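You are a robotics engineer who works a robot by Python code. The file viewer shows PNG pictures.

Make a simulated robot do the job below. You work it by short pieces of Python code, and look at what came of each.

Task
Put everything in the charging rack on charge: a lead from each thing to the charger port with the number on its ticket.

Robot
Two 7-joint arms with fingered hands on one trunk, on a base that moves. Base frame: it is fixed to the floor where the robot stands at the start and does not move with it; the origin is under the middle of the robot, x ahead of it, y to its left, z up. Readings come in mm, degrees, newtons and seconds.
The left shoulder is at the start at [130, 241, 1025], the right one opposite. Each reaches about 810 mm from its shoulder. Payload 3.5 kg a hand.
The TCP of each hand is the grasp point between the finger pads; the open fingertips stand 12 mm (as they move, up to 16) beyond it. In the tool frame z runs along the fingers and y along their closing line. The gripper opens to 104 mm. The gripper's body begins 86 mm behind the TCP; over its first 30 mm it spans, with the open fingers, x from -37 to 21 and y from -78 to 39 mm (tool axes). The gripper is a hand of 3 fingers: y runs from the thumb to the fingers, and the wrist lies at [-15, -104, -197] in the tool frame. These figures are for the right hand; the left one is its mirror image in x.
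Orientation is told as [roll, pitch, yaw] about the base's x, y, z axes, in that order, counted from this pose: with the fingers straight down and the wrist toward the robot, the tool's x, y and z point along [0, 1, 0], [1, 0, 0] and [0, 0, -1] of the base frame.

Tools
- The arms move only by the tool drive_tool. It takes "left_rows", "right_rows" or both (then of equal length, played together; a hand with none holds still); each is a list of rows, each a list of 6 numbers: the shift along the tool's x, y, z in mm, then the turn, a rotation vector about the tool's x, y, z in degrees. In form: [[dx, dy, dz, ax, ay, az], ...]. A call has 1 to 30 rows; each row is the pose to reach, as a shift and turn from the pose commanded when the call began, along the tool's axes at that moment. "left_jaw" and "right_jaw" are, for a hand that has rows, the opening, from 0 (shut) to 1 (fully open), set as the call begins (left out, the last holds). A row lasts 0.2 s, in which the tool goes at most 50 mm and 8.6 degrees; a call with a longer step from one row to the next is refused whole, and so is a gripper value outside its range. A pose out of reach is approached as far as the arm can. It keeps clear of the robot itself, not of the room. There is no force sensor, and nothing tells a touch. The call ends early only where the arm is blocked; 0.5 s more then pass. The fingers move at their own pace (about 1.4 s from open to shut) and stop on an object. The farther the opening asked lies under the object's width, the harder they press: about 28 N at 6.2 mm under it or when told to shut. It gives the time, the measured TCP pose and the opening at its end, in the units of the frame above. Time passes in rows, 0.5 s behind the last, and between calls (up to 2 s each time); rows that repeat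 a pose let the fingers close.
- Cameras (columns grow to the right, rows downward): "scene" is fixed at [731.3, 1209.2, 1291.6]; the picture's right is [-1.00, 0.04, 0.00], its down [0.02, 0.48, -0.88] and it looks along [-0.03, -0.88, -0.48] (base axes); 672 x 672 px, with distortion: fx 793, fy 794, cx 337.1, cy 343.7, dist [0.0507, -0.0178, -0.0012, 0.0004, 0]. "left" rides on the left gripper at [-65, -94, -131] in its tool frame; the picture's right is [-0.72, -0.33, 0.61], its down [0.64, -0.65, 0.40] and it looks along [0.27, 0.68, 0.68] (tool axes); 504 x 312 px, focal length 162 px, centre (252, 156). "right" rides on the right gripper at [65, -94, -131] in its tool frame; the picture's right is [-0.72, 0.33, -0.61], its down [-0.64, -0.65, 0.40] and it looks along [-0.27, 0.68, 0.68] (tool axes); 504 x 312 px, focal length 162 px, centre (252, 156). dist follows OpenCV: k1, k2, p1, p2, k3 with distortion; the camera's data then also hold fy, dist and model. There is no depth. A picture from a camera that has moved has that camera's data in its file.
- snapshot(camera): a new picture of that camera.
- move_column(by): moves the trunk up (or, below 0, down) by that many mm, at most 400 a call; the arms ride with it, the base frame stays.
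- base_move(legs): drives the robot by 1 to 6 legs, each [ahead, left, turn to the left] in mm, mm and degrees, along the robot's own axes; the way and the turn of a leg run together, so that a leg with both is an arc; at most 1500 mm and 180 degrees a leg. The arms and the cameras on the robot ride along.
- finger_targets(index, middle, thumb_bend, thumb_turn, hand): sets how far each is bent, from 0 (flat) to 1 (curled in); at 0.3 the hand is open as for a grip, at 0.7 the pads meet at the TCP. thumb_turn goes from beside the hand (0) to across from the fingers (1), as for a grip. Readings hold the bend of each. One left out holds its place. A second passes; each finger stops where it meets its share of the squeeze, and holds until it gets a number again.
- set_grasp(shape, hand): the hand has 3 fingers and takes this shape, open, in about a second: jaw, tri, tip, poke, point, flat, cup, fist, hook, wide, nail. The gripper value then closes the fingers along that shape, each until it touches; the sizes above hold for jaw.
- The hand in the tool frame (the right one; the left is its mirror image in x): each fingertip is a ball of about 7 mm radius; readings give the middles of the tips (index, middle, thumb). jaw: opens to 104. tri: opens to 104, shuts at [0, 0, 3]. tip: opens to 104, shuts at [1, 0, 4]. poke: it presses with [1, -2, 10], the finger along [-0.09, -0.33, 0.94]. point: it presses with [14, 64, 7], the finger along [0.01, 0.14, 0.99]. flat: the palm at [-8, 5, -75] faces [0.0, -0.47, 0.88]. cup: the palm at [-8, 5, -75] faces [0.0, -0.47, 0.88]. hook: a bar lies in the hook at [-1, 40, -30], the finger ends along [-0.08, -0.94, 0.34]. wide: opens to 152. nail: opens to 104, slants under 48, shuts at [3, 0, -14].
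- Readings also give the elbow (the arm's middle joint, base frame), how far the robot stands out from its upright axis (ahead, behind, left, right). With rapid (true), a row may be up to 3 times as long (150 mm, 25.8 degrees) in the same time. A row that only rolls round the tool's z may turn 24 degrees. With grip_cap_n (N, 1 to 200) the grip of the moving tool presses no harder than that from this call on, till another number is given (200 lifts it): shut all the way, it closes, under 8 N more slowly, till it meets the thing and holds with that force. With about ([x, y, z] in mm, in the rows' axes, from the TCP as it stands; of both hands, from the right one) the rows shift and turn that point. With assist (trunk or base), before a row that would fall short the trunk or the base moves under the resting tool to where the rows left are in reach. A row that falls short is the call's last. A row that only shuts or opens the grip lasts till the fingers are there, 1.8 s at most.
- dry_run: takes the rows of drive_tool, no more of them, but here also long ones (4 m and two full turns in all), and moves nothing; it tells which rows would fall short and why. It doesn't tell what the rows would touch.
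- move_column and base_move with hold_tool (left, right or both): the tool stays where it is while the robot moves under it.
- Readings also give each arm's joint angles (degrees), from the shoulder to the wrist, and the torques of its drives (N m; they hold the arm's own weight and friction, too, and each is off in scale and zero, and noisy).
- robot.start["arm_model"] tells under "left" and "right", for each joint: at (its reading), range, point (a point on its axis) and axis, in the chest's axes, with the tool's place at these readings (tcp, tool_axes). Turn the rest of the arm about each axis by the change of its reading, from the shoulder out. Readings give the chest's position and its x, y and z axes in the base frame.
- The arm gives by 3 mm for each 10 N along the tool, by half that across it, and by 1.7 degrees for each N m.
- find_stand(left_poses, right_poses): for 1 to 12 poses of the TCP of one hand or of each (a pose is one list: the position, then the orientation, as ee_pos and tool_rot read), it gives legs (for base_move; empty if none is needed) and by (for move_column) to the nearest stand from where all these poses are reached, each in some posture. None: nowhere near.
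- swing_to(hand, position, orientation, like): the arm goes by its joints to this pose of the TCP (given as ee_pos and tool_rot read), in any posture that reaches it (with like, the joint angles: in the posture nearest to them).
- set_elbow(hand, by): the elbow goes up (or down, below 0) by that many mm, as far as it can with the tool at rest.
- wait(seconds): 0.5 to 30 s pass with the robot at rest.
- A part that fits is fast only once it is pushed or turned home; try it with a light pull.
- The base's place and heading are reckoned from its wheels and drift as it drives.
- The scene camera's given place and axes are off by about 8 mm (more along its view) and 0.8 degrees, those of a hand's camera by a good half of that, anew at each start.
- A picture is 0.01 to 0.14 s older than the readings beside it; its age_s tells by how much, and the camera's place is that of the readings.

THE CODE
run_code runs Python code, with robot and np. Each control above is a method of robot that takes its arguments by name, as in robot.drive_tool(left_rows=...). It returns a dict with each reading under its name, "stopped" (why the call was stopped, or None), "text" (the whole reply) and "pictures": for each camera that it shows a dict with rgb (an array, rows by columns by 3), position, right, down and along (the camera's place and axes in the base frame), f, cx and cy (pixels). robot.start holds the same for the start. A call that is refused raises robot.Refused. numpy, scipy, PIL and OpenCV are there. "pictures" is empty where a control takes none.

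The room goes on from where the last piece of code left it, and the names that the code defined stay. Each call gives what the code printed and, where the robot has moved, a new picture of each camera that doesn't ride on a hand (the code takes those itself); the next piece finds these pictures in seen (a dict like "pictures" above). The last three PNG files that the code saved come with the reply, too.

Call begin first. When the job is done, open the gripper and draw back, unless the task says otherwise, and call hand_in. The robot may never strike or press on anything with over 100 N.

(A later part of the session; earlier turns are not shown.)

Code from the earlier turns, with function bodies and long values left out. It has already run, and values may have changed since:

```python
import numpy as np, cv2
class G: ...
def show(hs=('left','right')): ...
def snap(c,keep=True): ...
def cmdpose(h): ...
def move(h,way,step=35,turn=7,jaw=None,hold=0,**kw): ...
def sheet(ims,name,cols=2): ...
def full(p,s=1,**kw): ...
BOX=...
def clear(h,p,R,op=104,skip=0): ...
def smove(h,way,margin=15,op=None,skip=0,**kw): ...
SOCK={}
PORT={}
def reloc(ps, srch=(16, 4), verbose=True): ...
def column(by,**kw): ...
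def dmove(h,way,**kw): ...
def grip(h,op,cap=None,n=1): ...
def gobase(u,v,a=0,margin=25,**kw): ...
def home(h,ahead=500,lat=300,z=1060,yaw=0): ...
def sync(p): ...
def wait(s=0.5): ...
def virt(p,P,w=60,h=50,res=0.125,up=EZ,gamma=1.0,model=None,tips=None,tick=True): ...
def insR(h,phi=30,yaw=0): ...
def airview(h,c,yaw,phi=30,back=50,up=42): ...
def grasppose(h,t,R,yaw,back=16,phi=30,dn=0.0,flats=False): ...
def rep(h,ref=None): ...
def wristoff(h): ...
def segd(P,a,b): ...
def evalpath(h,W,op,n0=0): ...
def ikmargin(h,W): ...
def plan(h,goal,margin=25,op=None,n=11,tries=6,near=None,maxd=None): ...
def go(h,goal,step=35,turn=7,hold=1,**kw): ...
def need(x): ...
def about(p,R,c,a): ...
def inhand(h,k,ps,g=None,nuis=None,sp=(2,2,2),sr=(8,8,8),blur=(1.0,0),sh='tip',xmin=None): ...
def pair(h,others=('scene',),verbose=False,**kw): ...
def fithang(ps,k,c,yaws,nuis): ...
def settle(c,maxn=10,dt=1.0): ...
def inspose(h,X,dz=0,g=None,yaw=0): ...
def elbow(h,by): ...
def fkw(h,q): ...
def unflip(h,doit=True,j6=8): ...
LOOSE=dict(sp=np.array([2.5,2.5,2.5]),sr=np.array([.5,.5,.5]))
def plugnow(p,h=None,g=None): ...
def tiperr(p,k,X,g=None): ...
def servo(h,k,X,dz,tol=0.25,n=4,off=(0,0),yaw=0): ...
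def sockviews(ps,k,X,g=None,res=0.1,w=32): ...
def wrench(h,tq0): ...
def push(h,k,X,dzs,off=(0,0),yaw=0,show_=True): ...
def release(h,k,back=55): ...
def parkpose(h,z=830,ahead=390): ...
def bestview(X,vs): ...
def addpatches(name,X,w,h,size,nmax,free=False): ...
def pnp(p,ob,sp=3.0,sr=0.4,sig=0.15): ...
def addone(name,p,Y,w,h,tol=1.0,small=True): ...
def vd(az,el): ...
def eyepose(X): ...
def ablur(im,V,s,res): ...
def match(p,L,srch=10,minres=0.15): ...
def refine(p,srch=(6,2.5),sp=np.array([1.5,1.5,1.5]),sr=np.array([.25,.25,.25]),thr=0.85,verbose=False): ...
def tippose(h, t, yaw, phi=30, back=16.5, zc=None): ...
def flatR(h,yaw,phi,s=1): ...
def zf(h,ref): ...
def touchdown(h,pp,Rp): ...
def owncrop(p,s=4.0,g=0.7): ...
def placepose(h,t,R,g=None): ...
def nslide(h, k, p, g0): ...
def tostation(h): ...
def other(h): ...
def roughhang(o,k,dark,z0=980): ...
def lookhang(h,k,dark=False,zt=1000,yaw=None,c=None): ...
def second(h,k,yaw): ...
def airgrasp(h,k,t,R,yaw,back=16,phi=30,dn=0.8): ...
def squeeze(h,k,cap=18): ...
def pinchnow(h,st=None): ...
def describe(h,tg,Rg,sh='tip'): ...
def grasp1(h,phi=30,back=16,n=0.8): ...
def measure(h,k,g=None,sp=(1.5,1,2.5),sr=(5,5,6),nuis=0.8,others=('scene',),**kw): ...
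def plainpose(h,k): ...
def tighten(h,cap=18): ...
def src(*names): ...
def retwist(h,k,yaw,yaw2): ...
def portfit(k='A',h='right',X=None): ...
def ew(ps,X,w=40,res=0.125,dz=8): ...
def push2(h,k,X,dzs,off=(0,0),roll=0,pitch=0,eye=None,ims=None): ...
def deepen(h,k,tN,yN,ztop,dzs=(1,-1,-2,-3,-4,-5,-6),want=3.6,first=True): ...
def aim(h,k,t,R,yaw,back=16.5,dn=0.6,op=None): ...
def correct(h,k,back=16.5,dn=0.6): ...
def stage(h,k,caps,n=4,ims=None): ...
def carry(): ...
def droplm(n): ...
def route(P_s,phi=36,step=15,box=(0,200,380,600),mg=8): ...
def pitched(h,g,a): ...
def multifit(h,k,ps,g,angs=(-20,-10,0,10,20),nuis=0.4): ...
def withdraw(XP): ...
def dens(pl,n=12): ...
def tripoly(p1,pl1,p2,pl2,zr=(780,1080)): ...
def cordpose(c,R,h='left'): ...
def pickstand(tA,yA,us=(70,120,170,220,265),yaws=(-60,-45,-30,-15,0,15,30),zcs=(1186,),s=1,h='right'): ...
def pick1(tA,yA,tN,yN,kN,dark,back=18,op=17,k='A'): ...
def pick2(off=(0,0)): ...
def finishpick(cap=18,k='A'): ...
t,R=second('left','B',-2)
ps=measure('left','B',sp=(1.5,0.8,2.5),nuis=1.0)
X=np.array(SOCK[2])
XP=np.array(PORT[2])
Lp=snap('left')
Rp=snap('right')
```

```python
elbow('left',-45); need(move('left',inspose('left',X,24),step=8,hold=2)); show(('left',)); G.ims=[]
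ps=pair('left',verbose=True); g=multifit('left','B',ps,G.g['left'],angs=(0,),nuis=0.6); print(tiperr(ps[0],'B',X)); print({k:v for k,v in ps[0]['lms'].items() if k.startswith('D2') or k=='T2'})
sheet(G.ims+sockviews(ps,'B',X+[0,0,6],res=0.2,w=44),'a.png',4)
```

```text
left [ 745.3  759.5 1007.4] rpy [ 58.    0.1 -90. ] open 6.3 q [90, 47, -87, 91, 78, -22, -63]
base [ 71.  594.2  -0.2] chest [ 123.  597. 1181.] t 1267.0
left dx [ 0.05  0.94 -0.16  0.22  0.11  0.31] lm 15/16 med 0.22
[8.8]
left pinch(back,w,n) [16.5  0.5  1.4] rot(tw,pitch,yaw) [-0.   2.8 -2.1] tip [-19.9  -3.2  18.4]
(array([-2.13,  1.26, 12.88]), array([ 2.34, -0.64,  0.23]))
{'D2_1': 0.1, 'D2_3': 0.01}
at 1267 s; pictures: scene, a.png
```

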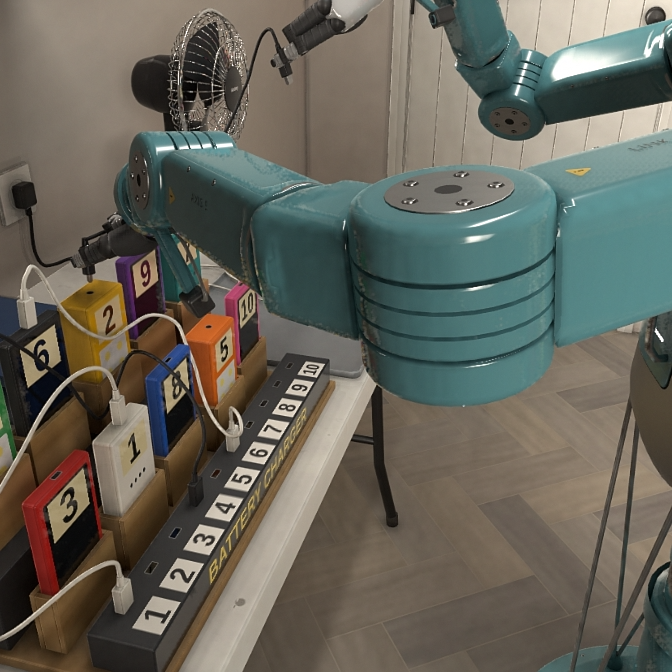

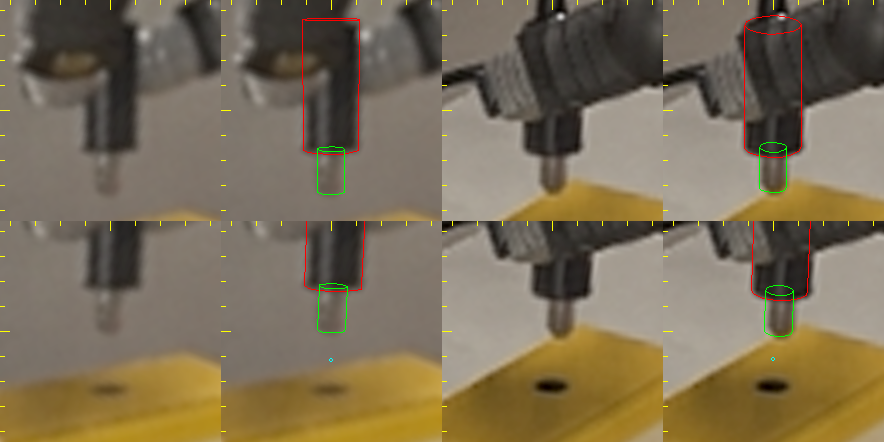

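```python
servo('left','B',X,17); servo('left','B',X,11)
ps=pair('left'); print(tiperr(ps[0],'B',X))
sheet(sockviews(ps,'B',X,res=0.1,w=32),'a.png',4)
```

```text
servo err [ 0.78  0.17 -0.33] [ 0.2 -0.3  0.2] lm 16 it 4
servo err [0.97 0.46 0.58] [ 0. -0.  0.] lm 17 it 4
(array([0.99, 0.46, 2.86]), array([-0.  , -0.04, -0.01]))
at 1271 s; pictures: scene, a.png
```

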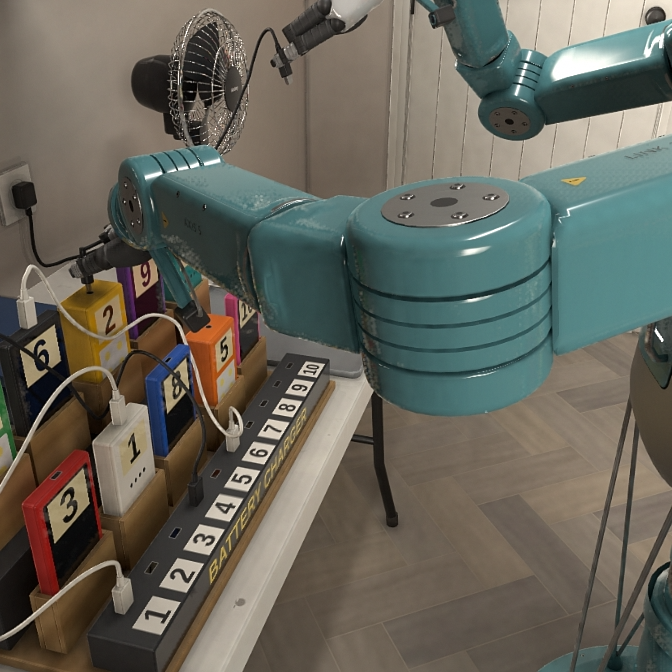

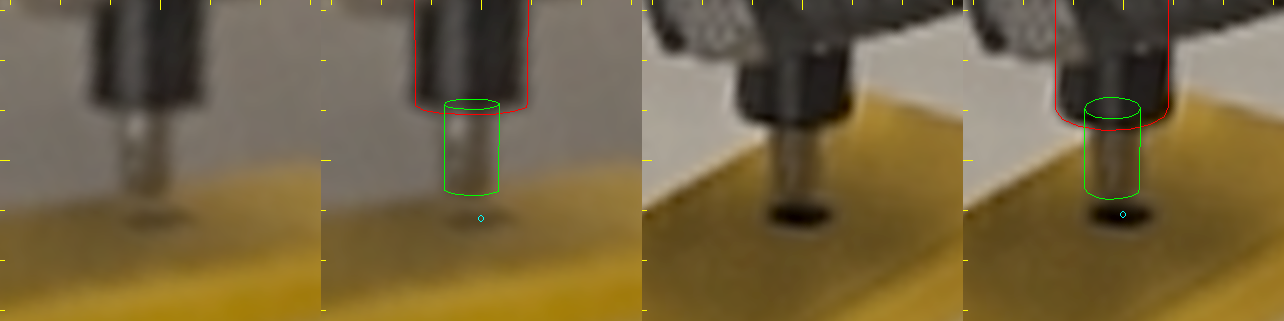

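```python
sync(ps[0]); G.tq0=np.array(G.st['left_joint torques']); ims=[]
for dzs,off in (([10,8],(0.4,-0.5)),([6,4],(0.4,-0.4)),([2,0],(0.6,0)),([-2,-4],(0.8,0.2))):
    o=push('left','B',X,dzs,off=off); ims+=ew([o[-1],snap('scene')],X,dz=10)
sheet(ims,'a.png',4)
```

```text
cmd 10.0 is 9.47 xy [-0.42 -1.02] rot [0.1 0.1 0. ] F [-1.6  0.2  0.4] lm 16 [-0.4, 8.3, 4.6] [-0.1, -12.5, 3.2]
cmd 8.0 is 7.74 xy [-0.13 -0.97] rot [ 0.1 -0.  -0. ] F [-0.1 -0.   0.9] lm 16 [-0.4, 8.3, 4.6] [-0.1, -12.5, 3.2]
cmd 6.0 is 6.44 xy [-0.31 -1.27] rot [ 0.1 -0.1  0. ] F [-0.7  0.1  2.1] lm 15 [-0.4, 8.3, 4.6] [-0.1, -12.5, 3.2]
cmd 4.0 is 5.46 xy [-0.42 -1.37] rot [ 0.1 -0.1  0. ] F [-0.2 -0.3  2.7] lm 16 [-0.4, 8.3, 4.6] [-0.1, -12.5, 3.2]
cmd 2.0 is 4.42 xy [-0.25 -1.39] rot [ 0.1 -0.2 -0. ] F [ 0.9 -1.4  2.8] lm 15 [-0.4, 8.3, 4.6] [-0.1, -12.5, 3.2]
cmd 0.0 is 3.58 xy [ 0.  -1.3] rot [ 0.  -0.3 -0. ] F [-0.8 -0.4  5. ] lm 15 [-0.4, 8.3, 4.6] [-0.1, -12.5, 3.2]
cmd -2.0 is 2.68 xy [-0.38 -1.34] rot [-0.  -0.4 -0. ] F [ 1.1 -1.4  5.6] lm 14 [-0.4, 8.3, 4.6] [-0.1, -12.5, 3.2]
cmd -4.0 is -1.43 xy [-0.36 -1.11] rot [ 0.  -0.3 -0. ] F [-0.1 -0.7  5.2] lm 17 [-0.4, 8.3, 4.6] [-0.1, -12.5, 3.2]
at 1278 s; pictures: scene, a.png
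```

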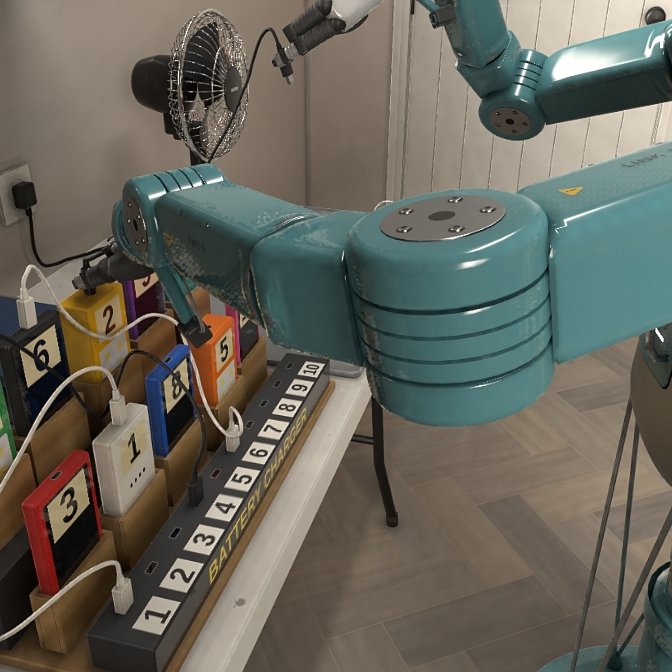

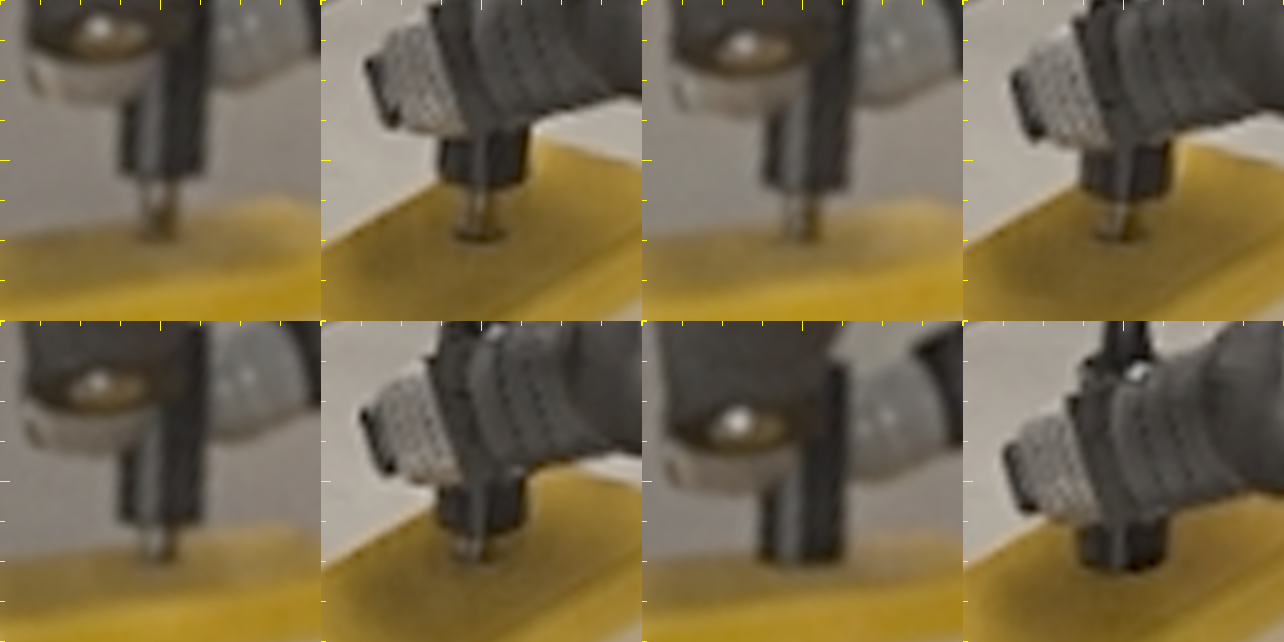

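```python
o=push('left','B',X,[-7,-2,2.5],off=(0.6,0.2)); ims=ew([o[-1],snap('scene')],X,dz=12)
o=push('left','B',X,[-1.5],off=(0.4,0))
pb=release('left','B'); ims+=ew([pb,snap('scene')],X,dz=12); droplm(2); BOX['plug2']=((740,730,960),(775,775,1040))
p,R=cmdpose('left'); need(smove('left',[(p+[-70,10,60],R)],margin=0)); grip('left',8,n=1)
need(go('left',home('left',z=1180,ahead=450,lat=330)))
sheet(ims,'a.png',4); show()
```

```text
cmd -7.0 is -1.73 xy [-0.29 -0.93] rot [-0.  -0.5 -0. ] F [ 1.7 -1.1  6.8] lm 17 [-0.4, 8.3, 4.6] [-0.1, -12.5, 3.2]
cmd -2.0 is -0.89 xy [-0.03 -0.85] rot [ 0.1 -0.1 -0. ] F [-0.2 -0.1  2.7] lm 16 [-0.4, 8.3, 4.6] [-0.3, -12.4, 2.9]
cmd 2.5 is 0.54 xy [0.26 0.42] rot [ 0.2  0.1 -0. ] F [ 0.2 -0.7 -2.1] lm 16 [-0.4, 8.3, 4.6] [-1.7, -13.2, 3.1]
cmd -1.5 is -0.61 xy [ 0.4  -0.49] rot [ 0.  -0.1  0. ] F [0.6 0.1 1.7] lm 14 [-0.4, 8.3, 4.6] [-0.5, -12.7, 2.7]
left [ 524.3  921.8 1179.4] rpy [-0.2  0.  -0.6] open 9.8 q [109, 70, -61, 117, 84, -97, 44]
right [ 641.6  490.1 1150.3] rpy [-52.2   0.   90.1] open 7.7 q [70, 27, -30, 113, 58, -82, -51]
base [ 70.9 594.2  -0.2] chest [ 122.  597. 1186.] t 1293.1
at 1293 s; pictures: scene, a.png
```

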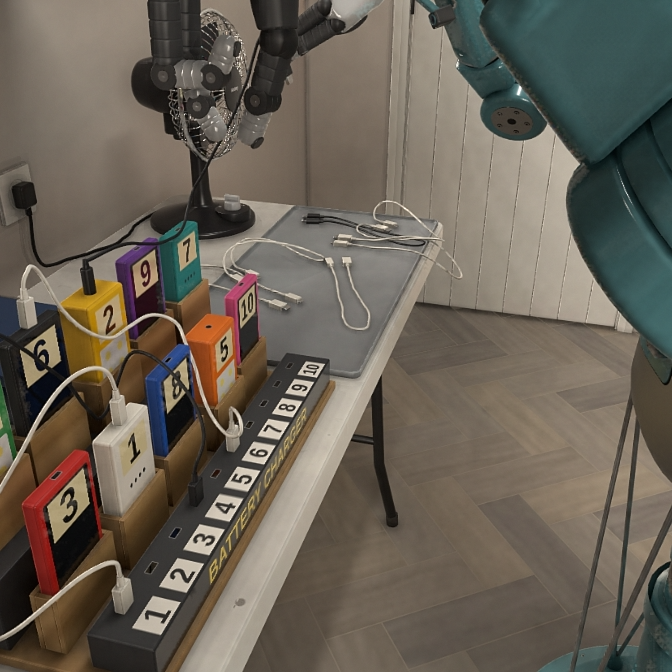

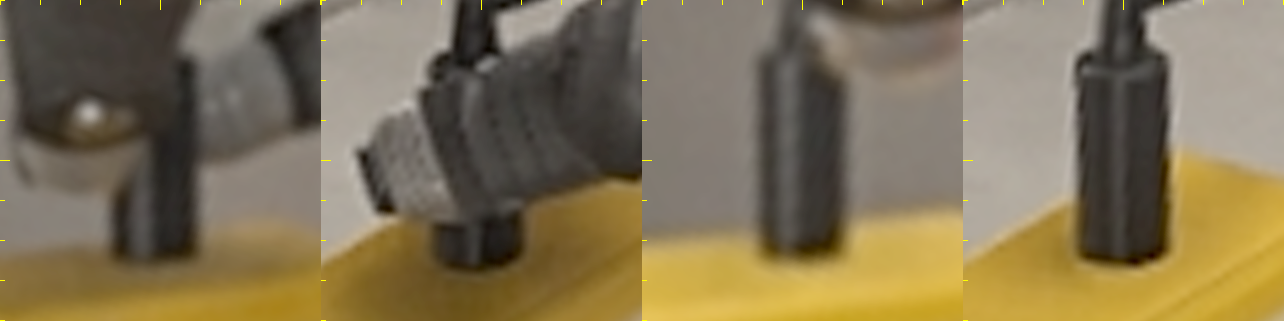

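```python
need(gobase(50,720,0,hold_tool='right'))
for P_,ph in [((590,600,1230),35),((570,760,1260),30),((580,900,1210),30)]: print(ikmargin('right',[(np.array(P_,float),insR('right',ph,0))]).round())
need(dmove('right',[(np.array([590,600,1230.]),insR('right',33,0)),(np.array([570,740,1260.]),insR('right',30,0))],step=20,hold=1))
need(gobase(50,870,0,hold_tool='right')); wait(0.5); reloc([snap('left'),snap('right')])
pe,Re=eyepose(XP); need(go('left',(pe+[-20,190,110],Re),margin=20))
route([(580,890,1210),(600,990,1120),(580,990,1020)],phi=33,step=20,box=(0,150,380,650))
```

```text
[25.]
[25.]
[20.]
left dx [-0.26  0.51  0.43 -0.03 -0.09 -0.06] lm 8/9 med 0.10
right dx [-1.    2.95  0.64  0.04 -0.07 -0.03] lm 11/12 med 0.15
right [ 580.9  990.7 1021.9] rpy [-57.3   0.1  89.9] open 8.6 q [69, 6, -69, 104, 19, -66, -22]
base [ 46.2 869.   -0.1] chest [  99.  869. 1186.] t 1317.2
at 1317 s; pictures: scene, a.png
```

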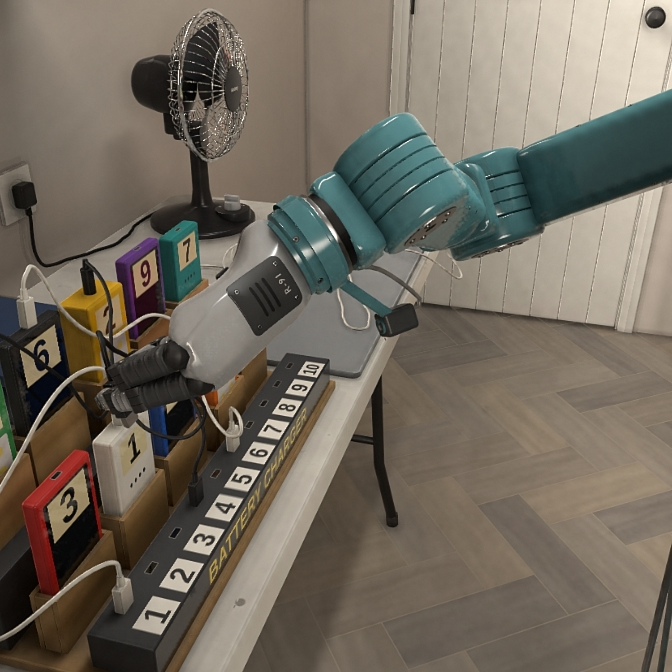

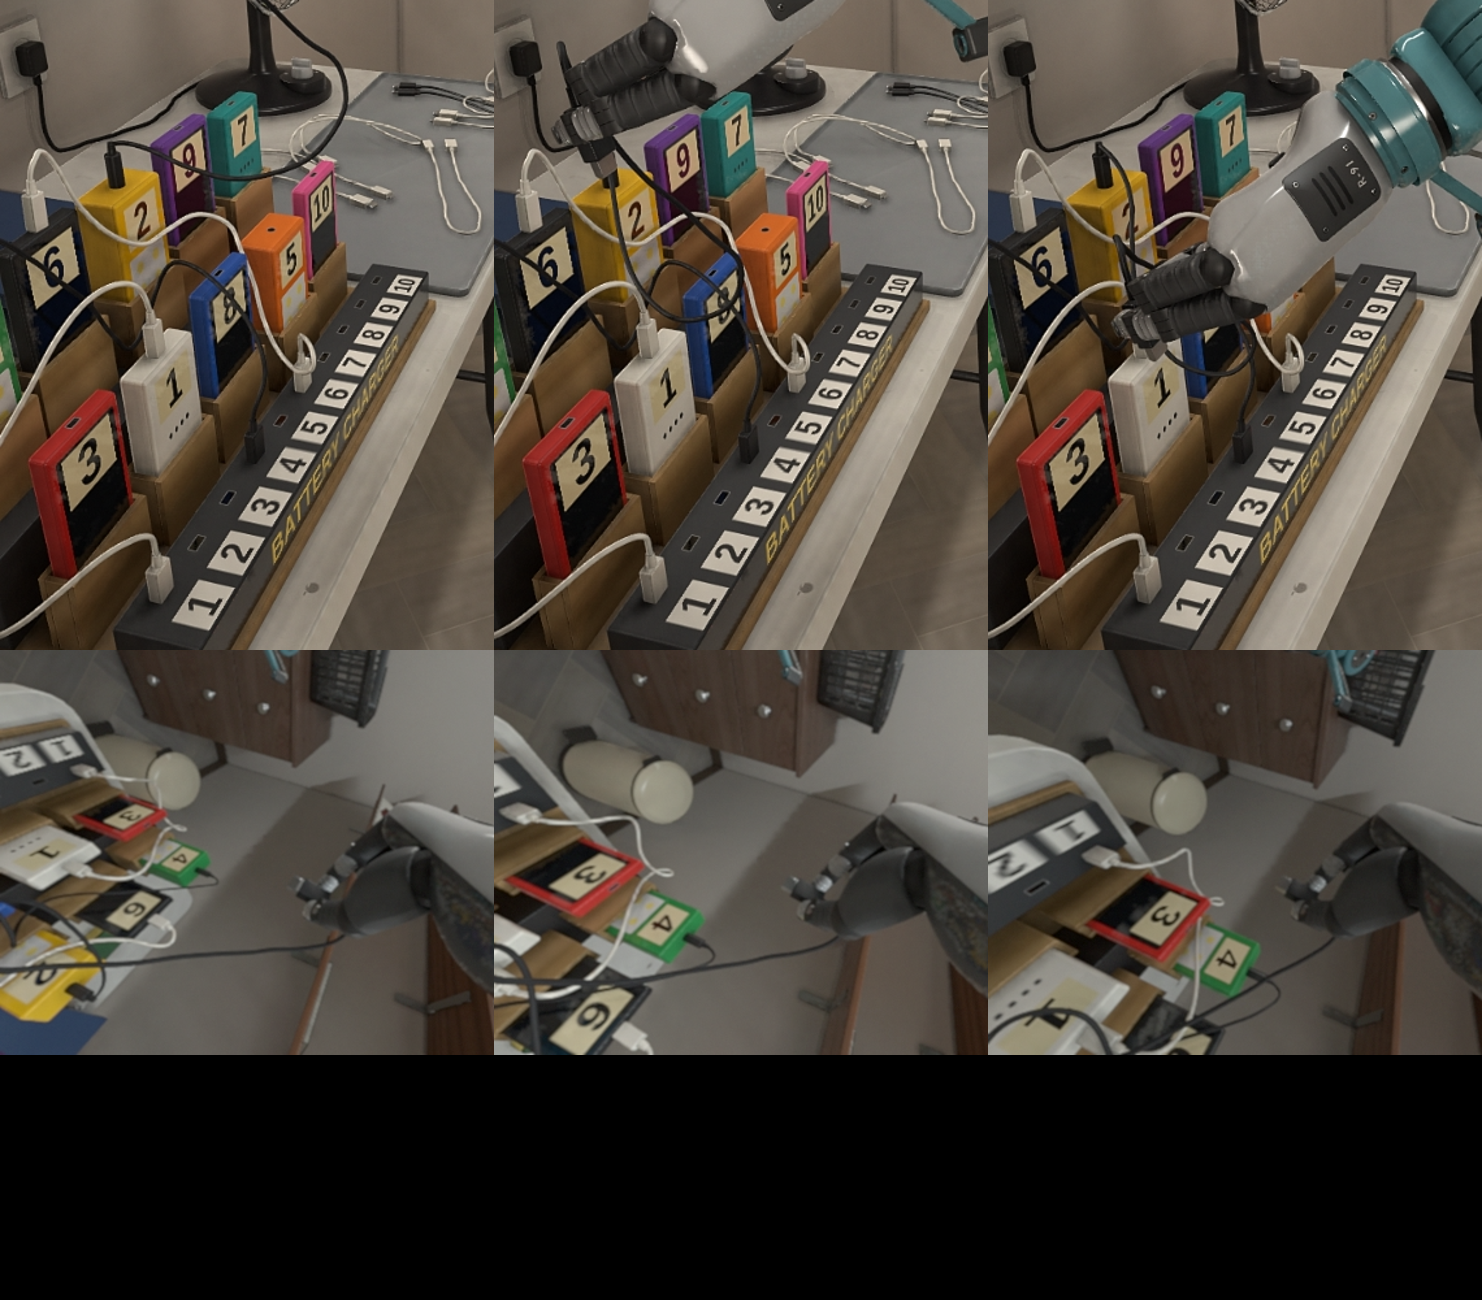

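```python
route([(590,985,950),(595,960,900),(605,935,870)],phi=30,step=15,box=(0,230,380,672),mg=0)
```

```text
NOT CLEAR (-5, 'port1', 0)
right [595.8 960.9 900.5] rpy [-60.    0.   90.1] open 8.6 q [57, 13, -75, 98, 4, -47, -19]
base [ 46.2 869.   -0.1] chest [  99.  869. 1186.] t 1320.0
at 1320 s; pictures: scene, a.png
```

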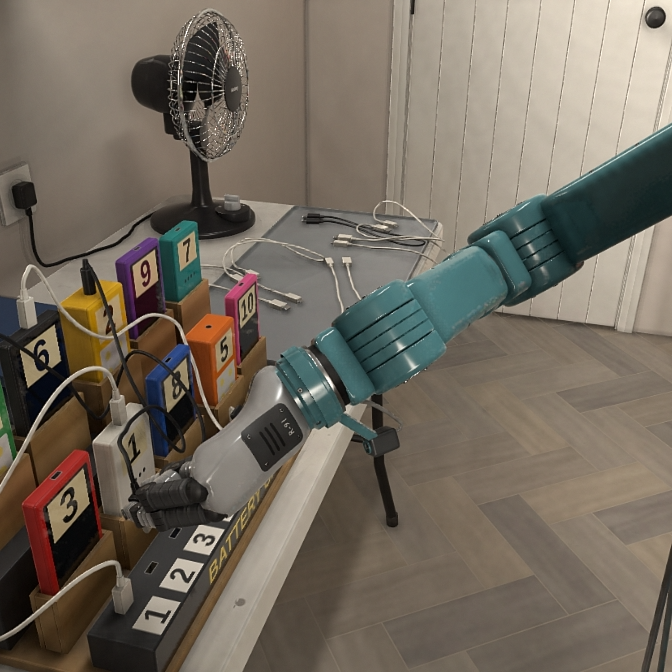

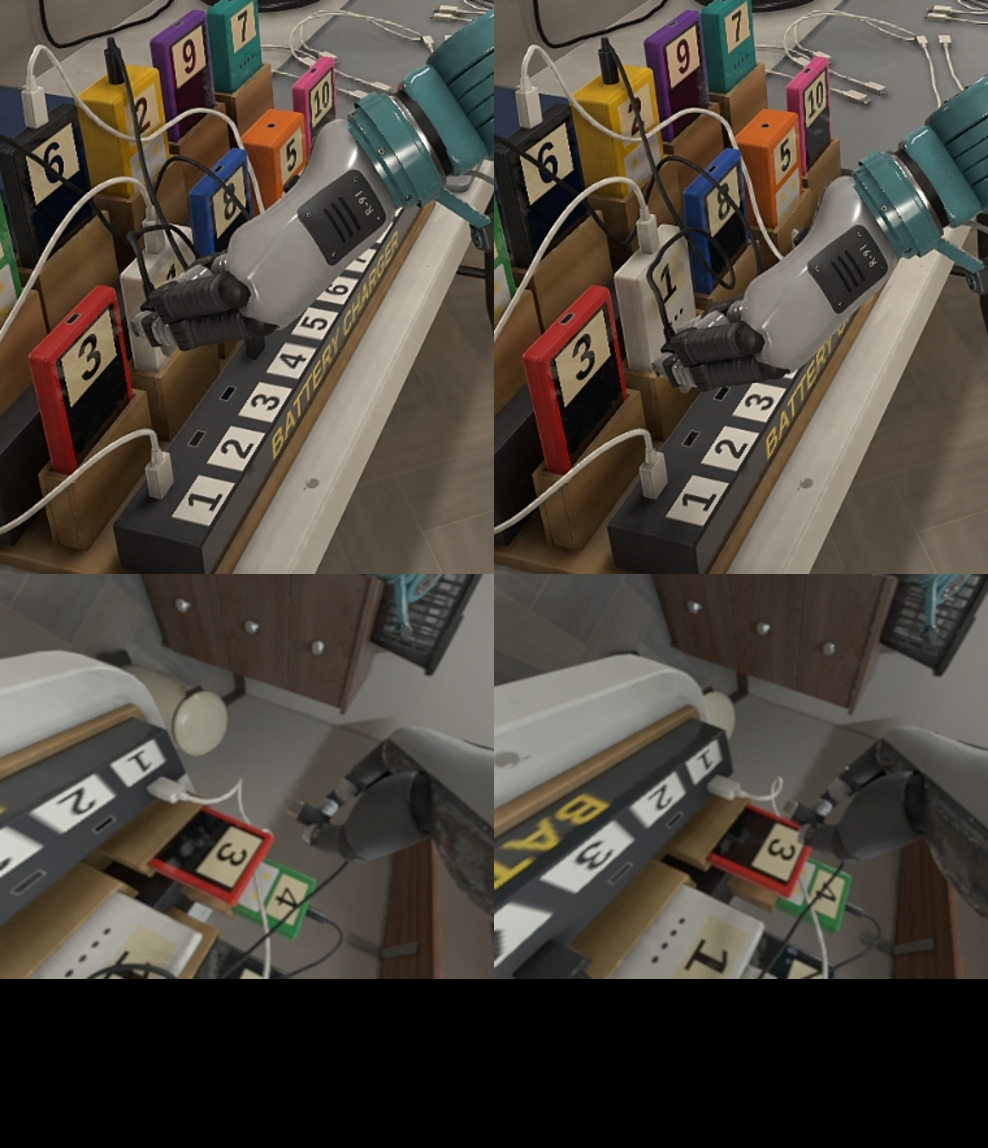

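```python
BOX['port1']=((614,961,780),(690,1080,865))
s='''
def porthover(XP,angs=(-12,0,12),cap=26):
    pe,Re=eyepose(XP)
    need(go('left',(pe+[-20,130,40],Re),margin=15)); need(dmove('left',(pe,Re),step=20,hold=1,margin=8))
    grip('right',0,cap=cap,n=3); rep('right')
    need(move('right',inspose('right',XP,26),step=8,hold=2))
    ps=pair('right',('left',),**LOOSE); multifit('right','A',ps,G.g['right'],angs=angs); print('err',*[x.round(1) for x in tiperr(ps[0],'A',XP)],ps[0].get('nlm'),ps[1].get('nlm'))
    G.ims+=sockviews(ps,'A',XP+[0,0,6],res=0.2,w=44); return ps
'''
open('lib54.py','w').write(s); exec(s)
need(dmove('right',(np.array([598,925,880.]),insR('right',30,0)),step=12,margin=0))
need(move('right',inspose('right',XP,42),step=10,hold=1))
ps=porthover(XP); sheet(G.ims,'a.png',4); sheet([full(p,1.3) for p in ps],'b.png',2); show()
```

```text
right  op 7.0 [0.7, 12.1, 4.4] [1.1, -13.0, 4.1]
[6.2, 7.7, 7.5]
right pinch(back,w,n) [17.8 -0.6  3.7] rot(tw,pitch,yaw) [-0.4  7.  -1.4] tip [18.5 -0.1 22.5]
err [ 5.   2.9 19.2] [ 2.8 -9.1 -0.4] 6 2
left [440.8 954.2 771.3] rpy [-163.    74.6  -82.3] open 9.8 q [42, 41, -74, 74, 139, -54, 60]
right [614.7 924.6 835.6] rpy [-61.9  -1.5  89.2] open 7.0 q [48, 16, -72, 90, -7, -33, -16]
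base [ 46.2 869.   -0.1] chest [  99.  869. 1187.] t 1329.3
at 1329 s; pictures: scene, a.png, b.png
```

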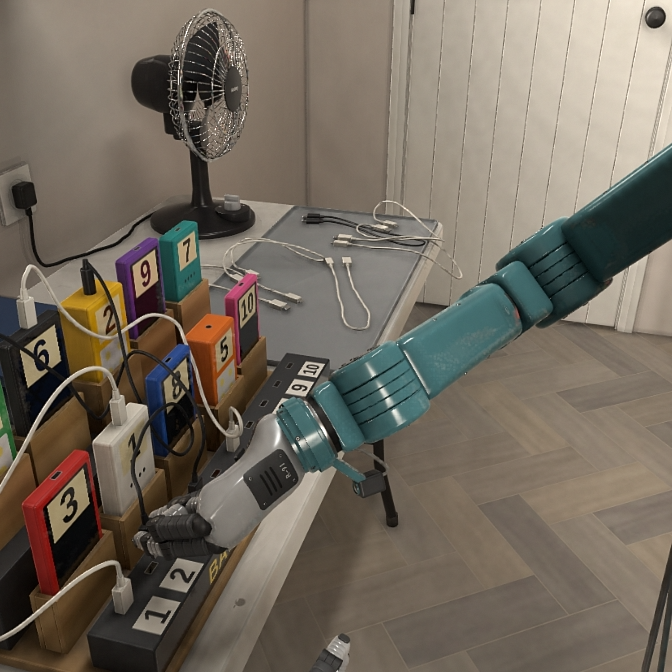

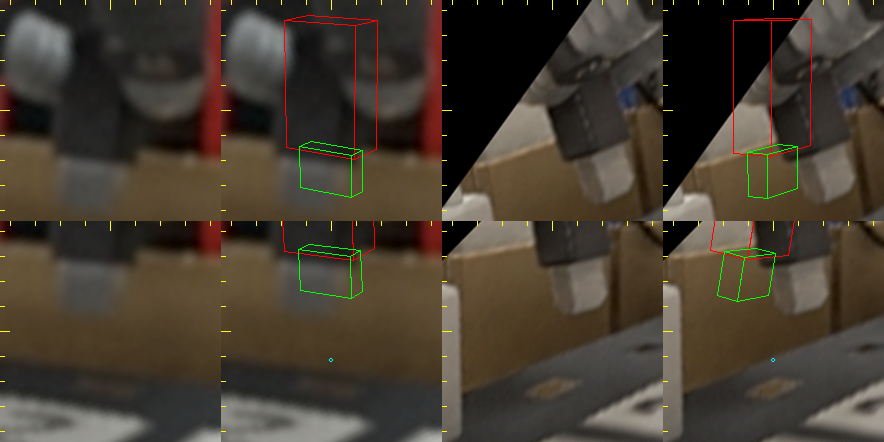

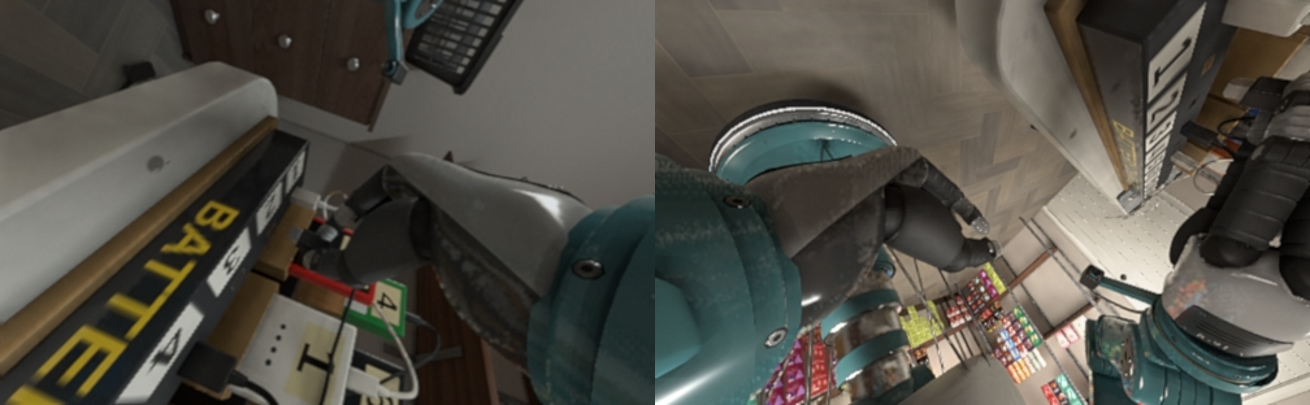

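```python
ims=[]
for a in (10,18):
    g=multifit('right','A',ps,grasp1('right',28.5,18.5,0.5),angs=(a,)); print(tiperr(ps[0],'A',XP)); ims+=G.ims
sheet(ims,'a.png',4)
```

```text
[5.4]
right pinch(back,w,n) [18.6 -0.9 -1.5] rot(tw,pitch,yaw) [ 2.1 -9.4 -0.1] tip [25.5 -0.8 12. ]
(array([-7.83,  2.35, 17.82]), array([ 1.64,  7.34, -2.69]))
[5.5]
right pinch(back,w,n) [18.7 -0.8 -1.3] rot(tw,pitch,yaw) [  1.5 -10.6  -0.5] tip [25.7 -0.7 11.8]
(array([-8.17,  2.56, 17.84]), array([ 2.08,  8.45, -2.07]))
at 1329 s; pictures: a.png
```

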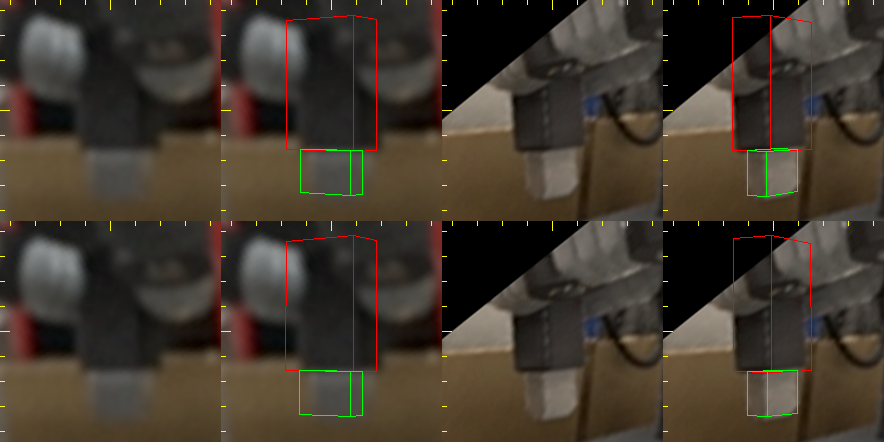

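```python
s='''
def portalign(XP,ps=None):
    if ps: sync(ps[0])
    need(move('right',inspose('right',XP,22),step=6,turn=4,hold=2))
    ps=pair('right',('left',),**LOOSE); multifit('right','A',ps,G.g['right'],angs=(0,)); i1=G.ims
    servo('right','A',XP,16,n=2); servo('right','A',XP,11)
    ps=pair('right',('left',),**LOOSE); print('err',*[x.round(1) for x in tiperr(ps[0],'A',XP)],ps[0].get('nlm'),ps[1].get('nlm'))
    G.ims=[i.resize((320,320)) for i in i1]+sockviews(ps,'A',XP,res=0.1,w=32); return ps
'''
open('lib55.py','w').write(s); exec(s)
ps=portalign(XP,ps); sheet(G.ims,'a.png',4)
```

```text
[4.8]
right pinch(back,w,n) [18.  -1.  -0.9] rot(tw,pitch,yaw) [-1.2 -9.7  0.9] tip [24.7 -1.6 12.4]
servo err [0.32 0.63 0.17] [ 0.1  0.  -0.1] lm 4 it 2
servo err [-0.74 -0.2  -0.95] [ 0.4  0.3 -0.2] lm 6 it 4
err [-0.7 -0.2  1.4] [ 0.4  0.3 -0.2] 6 3
at 1334 s; pictures: scene, a.png
```

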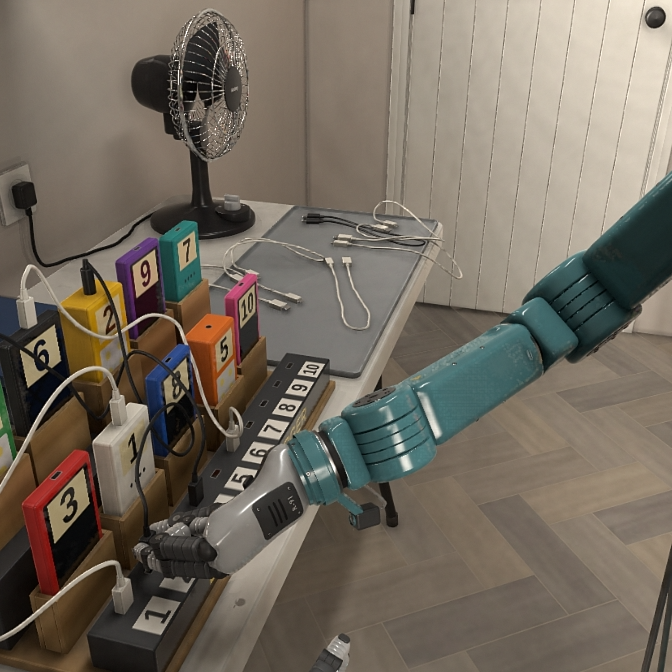

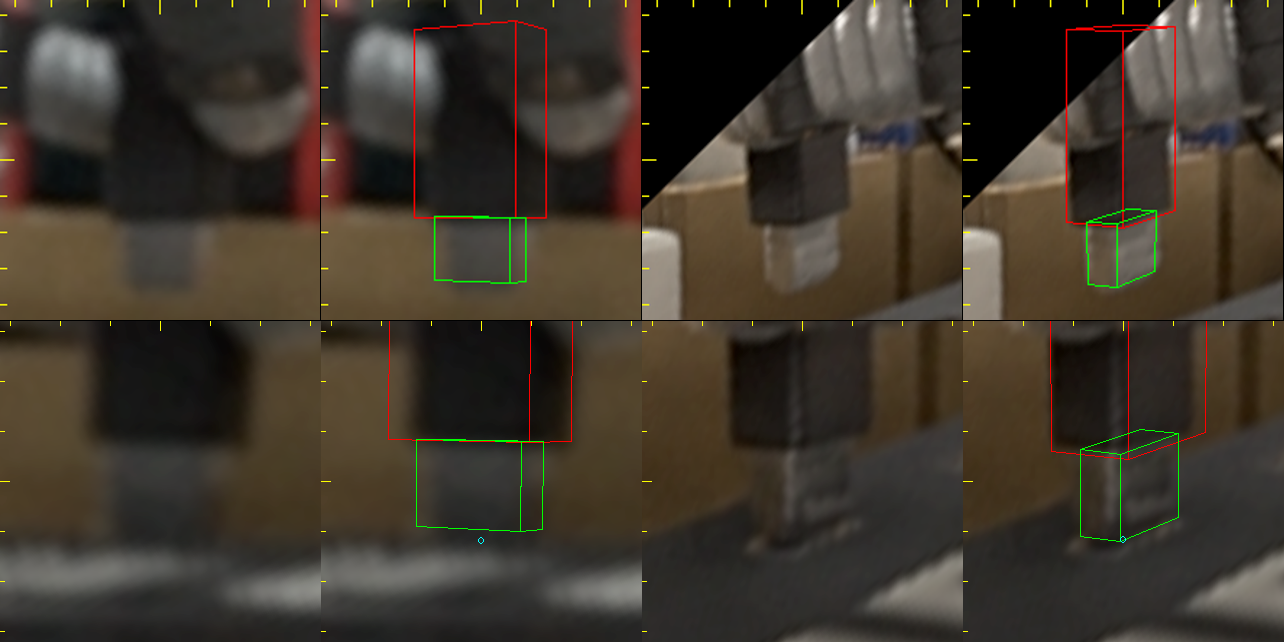

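```python
s='''
def portpush(XP,ps,off,seq=((8.5,0,0),(6.5,0.3,0),(4.5,0.6,1),(2.5,1.0,2),(0.5,1.4,2),(-2,2.1,3),(-4.5,2.9,3))):
    if ps: sync(ps[0]); G.tq0=np.array(G.st['right_joint torques'])
    ims=[]
    for i,(dz,dv,r) in enumerate(seq): push2('right','A',XP,[dz],off=(off[0],off[1]-dv),roll=r,eye='left' if (len(seq)-1-i)%2==0 else None,ims=ims)
    G.ims=ims
'''
open('lib56.py','w').write(s); exec(s)
portpush(XP,ps,(-0.6,-0.2)); sheet(G.ims,'a.png',4)
```

```text
cmd 8.5 pinch [ 0.4 -0.4 27.3] F [-1.6 -1.4  1.2] lm 5 [1.8, 10.7, 3.7] [1.4, -13.5, 4.6]
cmd 6.5 pinch [ 0.5 -0.3 26.6] F [-0.6 -0.6  2.6] lm 5 [1.8, 10.7, 3.7] [0.0, -14.0, 4.1]
cmd 4.5 pinch [-0.2  1.1 24.9] F [0.9 1.6 2.9] lm 4 [1.3, 12.7, 4.2] [0.8, -12.4, 2.4]
cmd 2.5 pinch [-0.2  0.9 24. ] F [-1.1 -0.5  6.7] lm 4 [1.3, 12.7, 4.2] [0.8, -12.4, 2.4]
cmd 0.5 pinch [-1.1  1.1 22.4] F [2.6 3.3 6.7] lm 5 [1.3, 12.7, 4.2] [-1.0, -11.8, 3.1]
cmd -2.0 pinch [-0.1  1.1 21.5] F [0.8 0.5 9.9] lm 4 [1.3, 12.7, 4.2] [-1.0, -11.8, 3.1]
cmd -4.5 pinch [-0.5  0.4 20.7] F [ 2.9  3.2 10.3] lm 4 [0.2, 12.1, 4.9] [-1.0, -11.8, 3.1]
at 1340 s; pictures: scene, a.png
```

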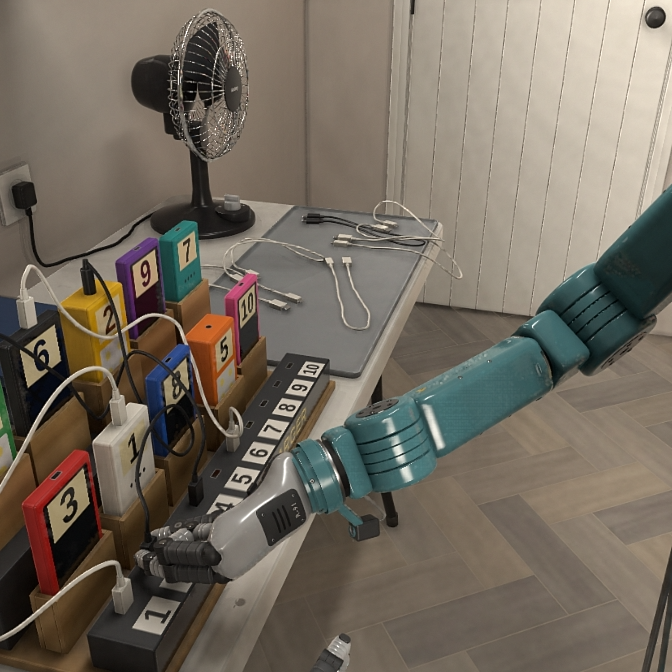

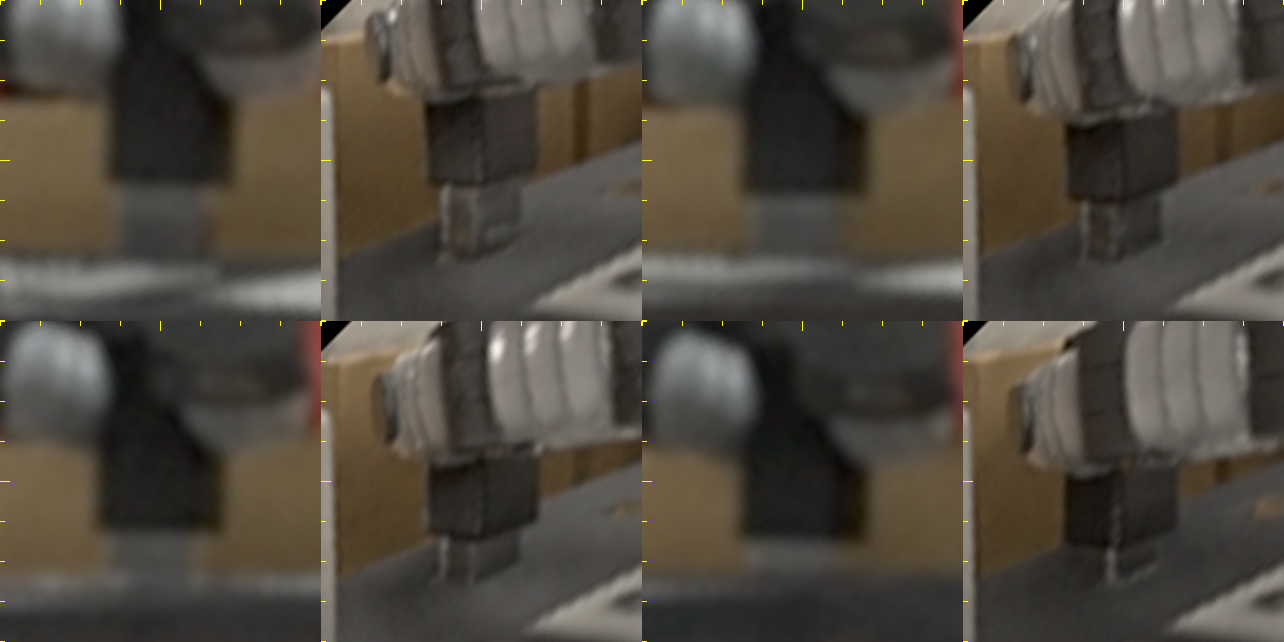

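```python
ims=[]
push2('right','A',XP,[-7],off=(-0.4,-3.6),roll=3,eye='left',ims=ims)
push2('right','A',XP,[-9.5],off=(-0.4,-4.3),roll=3,eye='left',ims=ims); sheet(ims,'a.png',4)
```

```text
cmd -7.0 pinch [-0.3  0.4 17.6] F [-1.7 -0.2 11.6] lm 6 [0.3, 12.1, 4.5] [-0.7, -11.3, 2.9]
cmd -9.5 pinch [-0.1  0.2 17. ] F [ 0.2  1.5 13.9] lm 6 [0.0, 11.4, 4.0] [-0.7, -11.3, 2.9]
at 1341 s; pictures: scene, a.png
```

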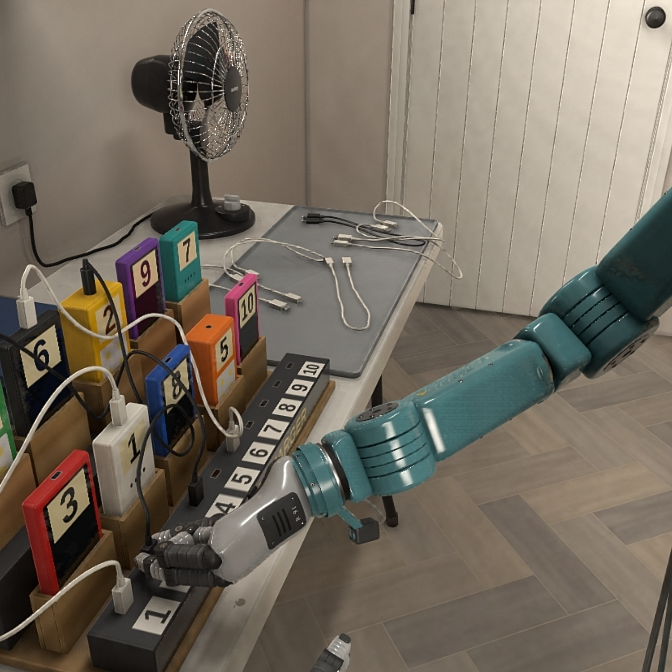

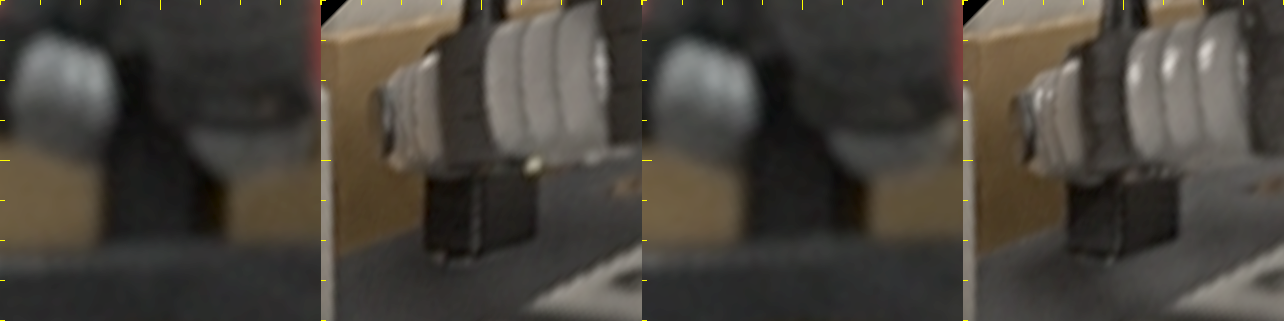

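```python
ims=[]
push2('right','A',XP,[-12.5],off=(-0.4,-5.0),roll=3,eye='left',ims=ims)
push2('right','A',XP,[-3],off=(-0.4,-2),roll=3,eye='left',ims=ims)
E=G.pics[-1]; ims+=[virt(E,XP+[0,0,3],20,20,0.0625,gamma=0.6)]
push2('right','A',XP,[4.5],off=(-0.4,0.3),roll=3,eye='left',ims=ims); E=G.pics[-1]; ims+=[virt(E,XP+[0,0,3],20,20,0.0625,gamma=0.6)]
sheet(ims,'a.png',4)
```

```text
cmd -12.5 pinch [-0.1  0.6 16. ] F [ 3.3  5.7 14.6] lm 5 [0.0, 11.4, 4.0] [-1.8, -11.1, 2.9]
cmd -3.0 pinch [-0.3 -0.  17.8] F [2.1 1.3 4.2] lm 4 [0.0, 11.4, 4.0] [-0.2, -12.4, 2.7]
cmd 4.5 pinch [ 0.5 -1.1 21.1] F [-1.6 -3.8 -4.7] lm 5 [1.1, 10.9, 4.5] [3.6, -12.7, 3.3]
at 1345 s; pictures: scene, a.png
```

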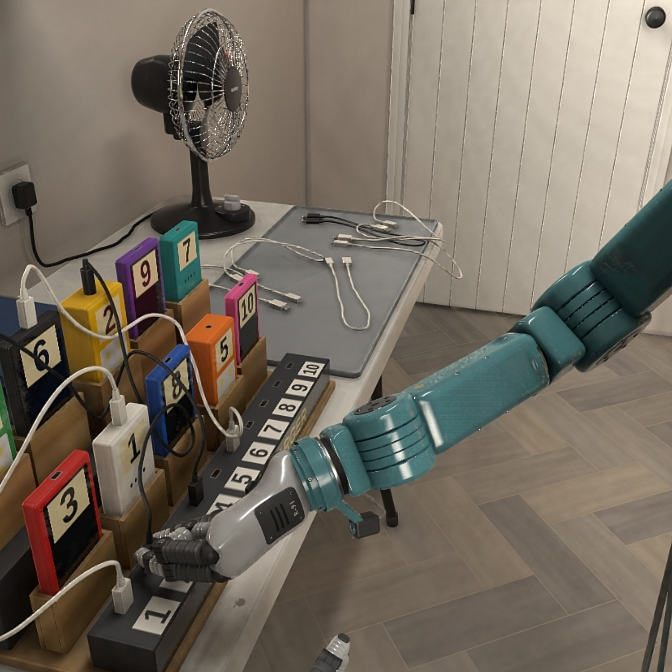

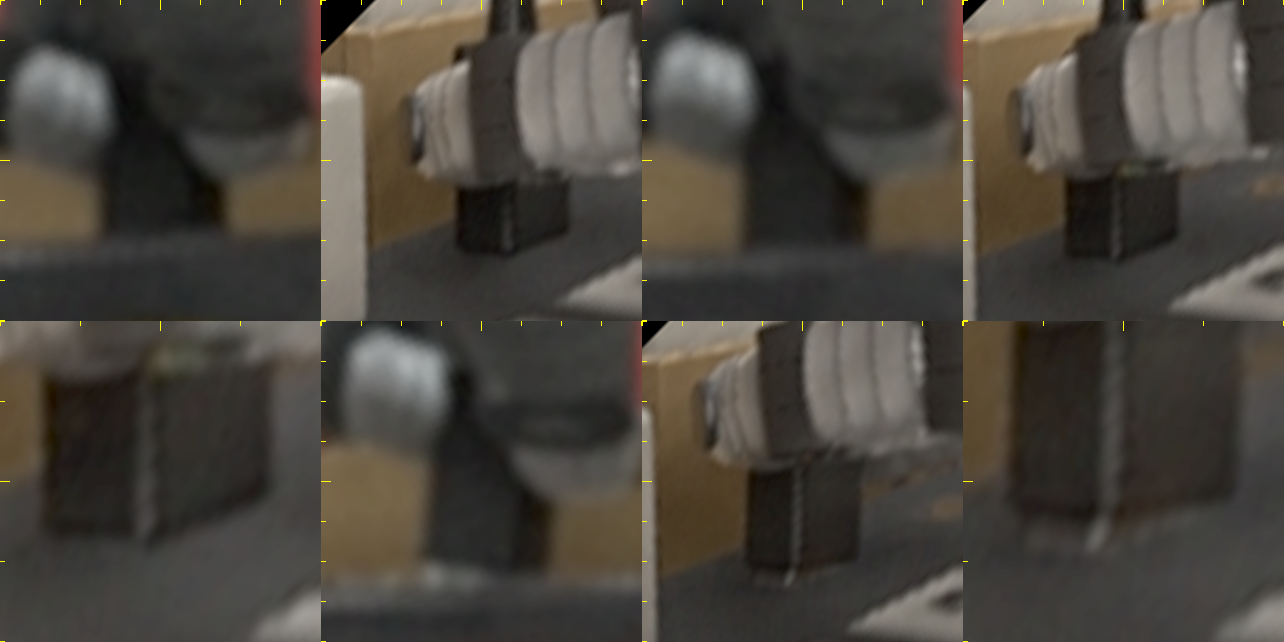

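```python
ims=[]
push2('right','A',XP,[-2,-7],off=(-0.4,-3),roll=3); push2('right','A',XP,[-11.5],off=(-0.4,-4.6),roll=3)
push2('right','A',XP,[-1.5],off=(-0.4,-1.5),roll=3,eye='left',ims=ims); E=G.pics[-1]; ims+=[virt(E,XP+[0,0,3],20,20,0.0625,gamma=0.6)]
grip('right',21,cap=200,n=5); p,R=cmdpose('right'); need(move('right',[(p+[-22,0,3],R),(p+[-55,0,22],R)],step=10))
Lp=snap('left'); refine(Lp,**LOOSE); ims+=[virt(Lp,XP+[0,0,3],20,20,0.0625,gamma=0.6)]
sheet(ims,'a.png',4); full(Lp,2,gamma=0.8).save('b.png')
```

```text
cmd -2.0 pinch [-0.4 -2.1 20. ] F [-1.   0.3  4.1] lm 4 [1.1, 10.9, 4.5] [2.6, -13.7, 3.2]
cmd -7.0 pinch [-0.3 -0.3 17.8] F [-0.3 -0.7 10.3] lm 5 [1.1, 10.9, 4.5] [-0.3, -12.8, 3.4]
cmd -11.5 pinch [-0.4  1.9 16. ] F [-0.4  2.2 13.6] lm 4 [0.7, 12.6, 3.7] [-1.3, -11.7, 3.2]
cmd -1.5 pinch [ 0.3 -0.1 18.1] F [0.7 2.2 1.9] lm 4 [1.2, 11.2, 4.1] [0.8, -13.2, 3.7]
at 1354 s; pictures: scene, a.png, b.png
```

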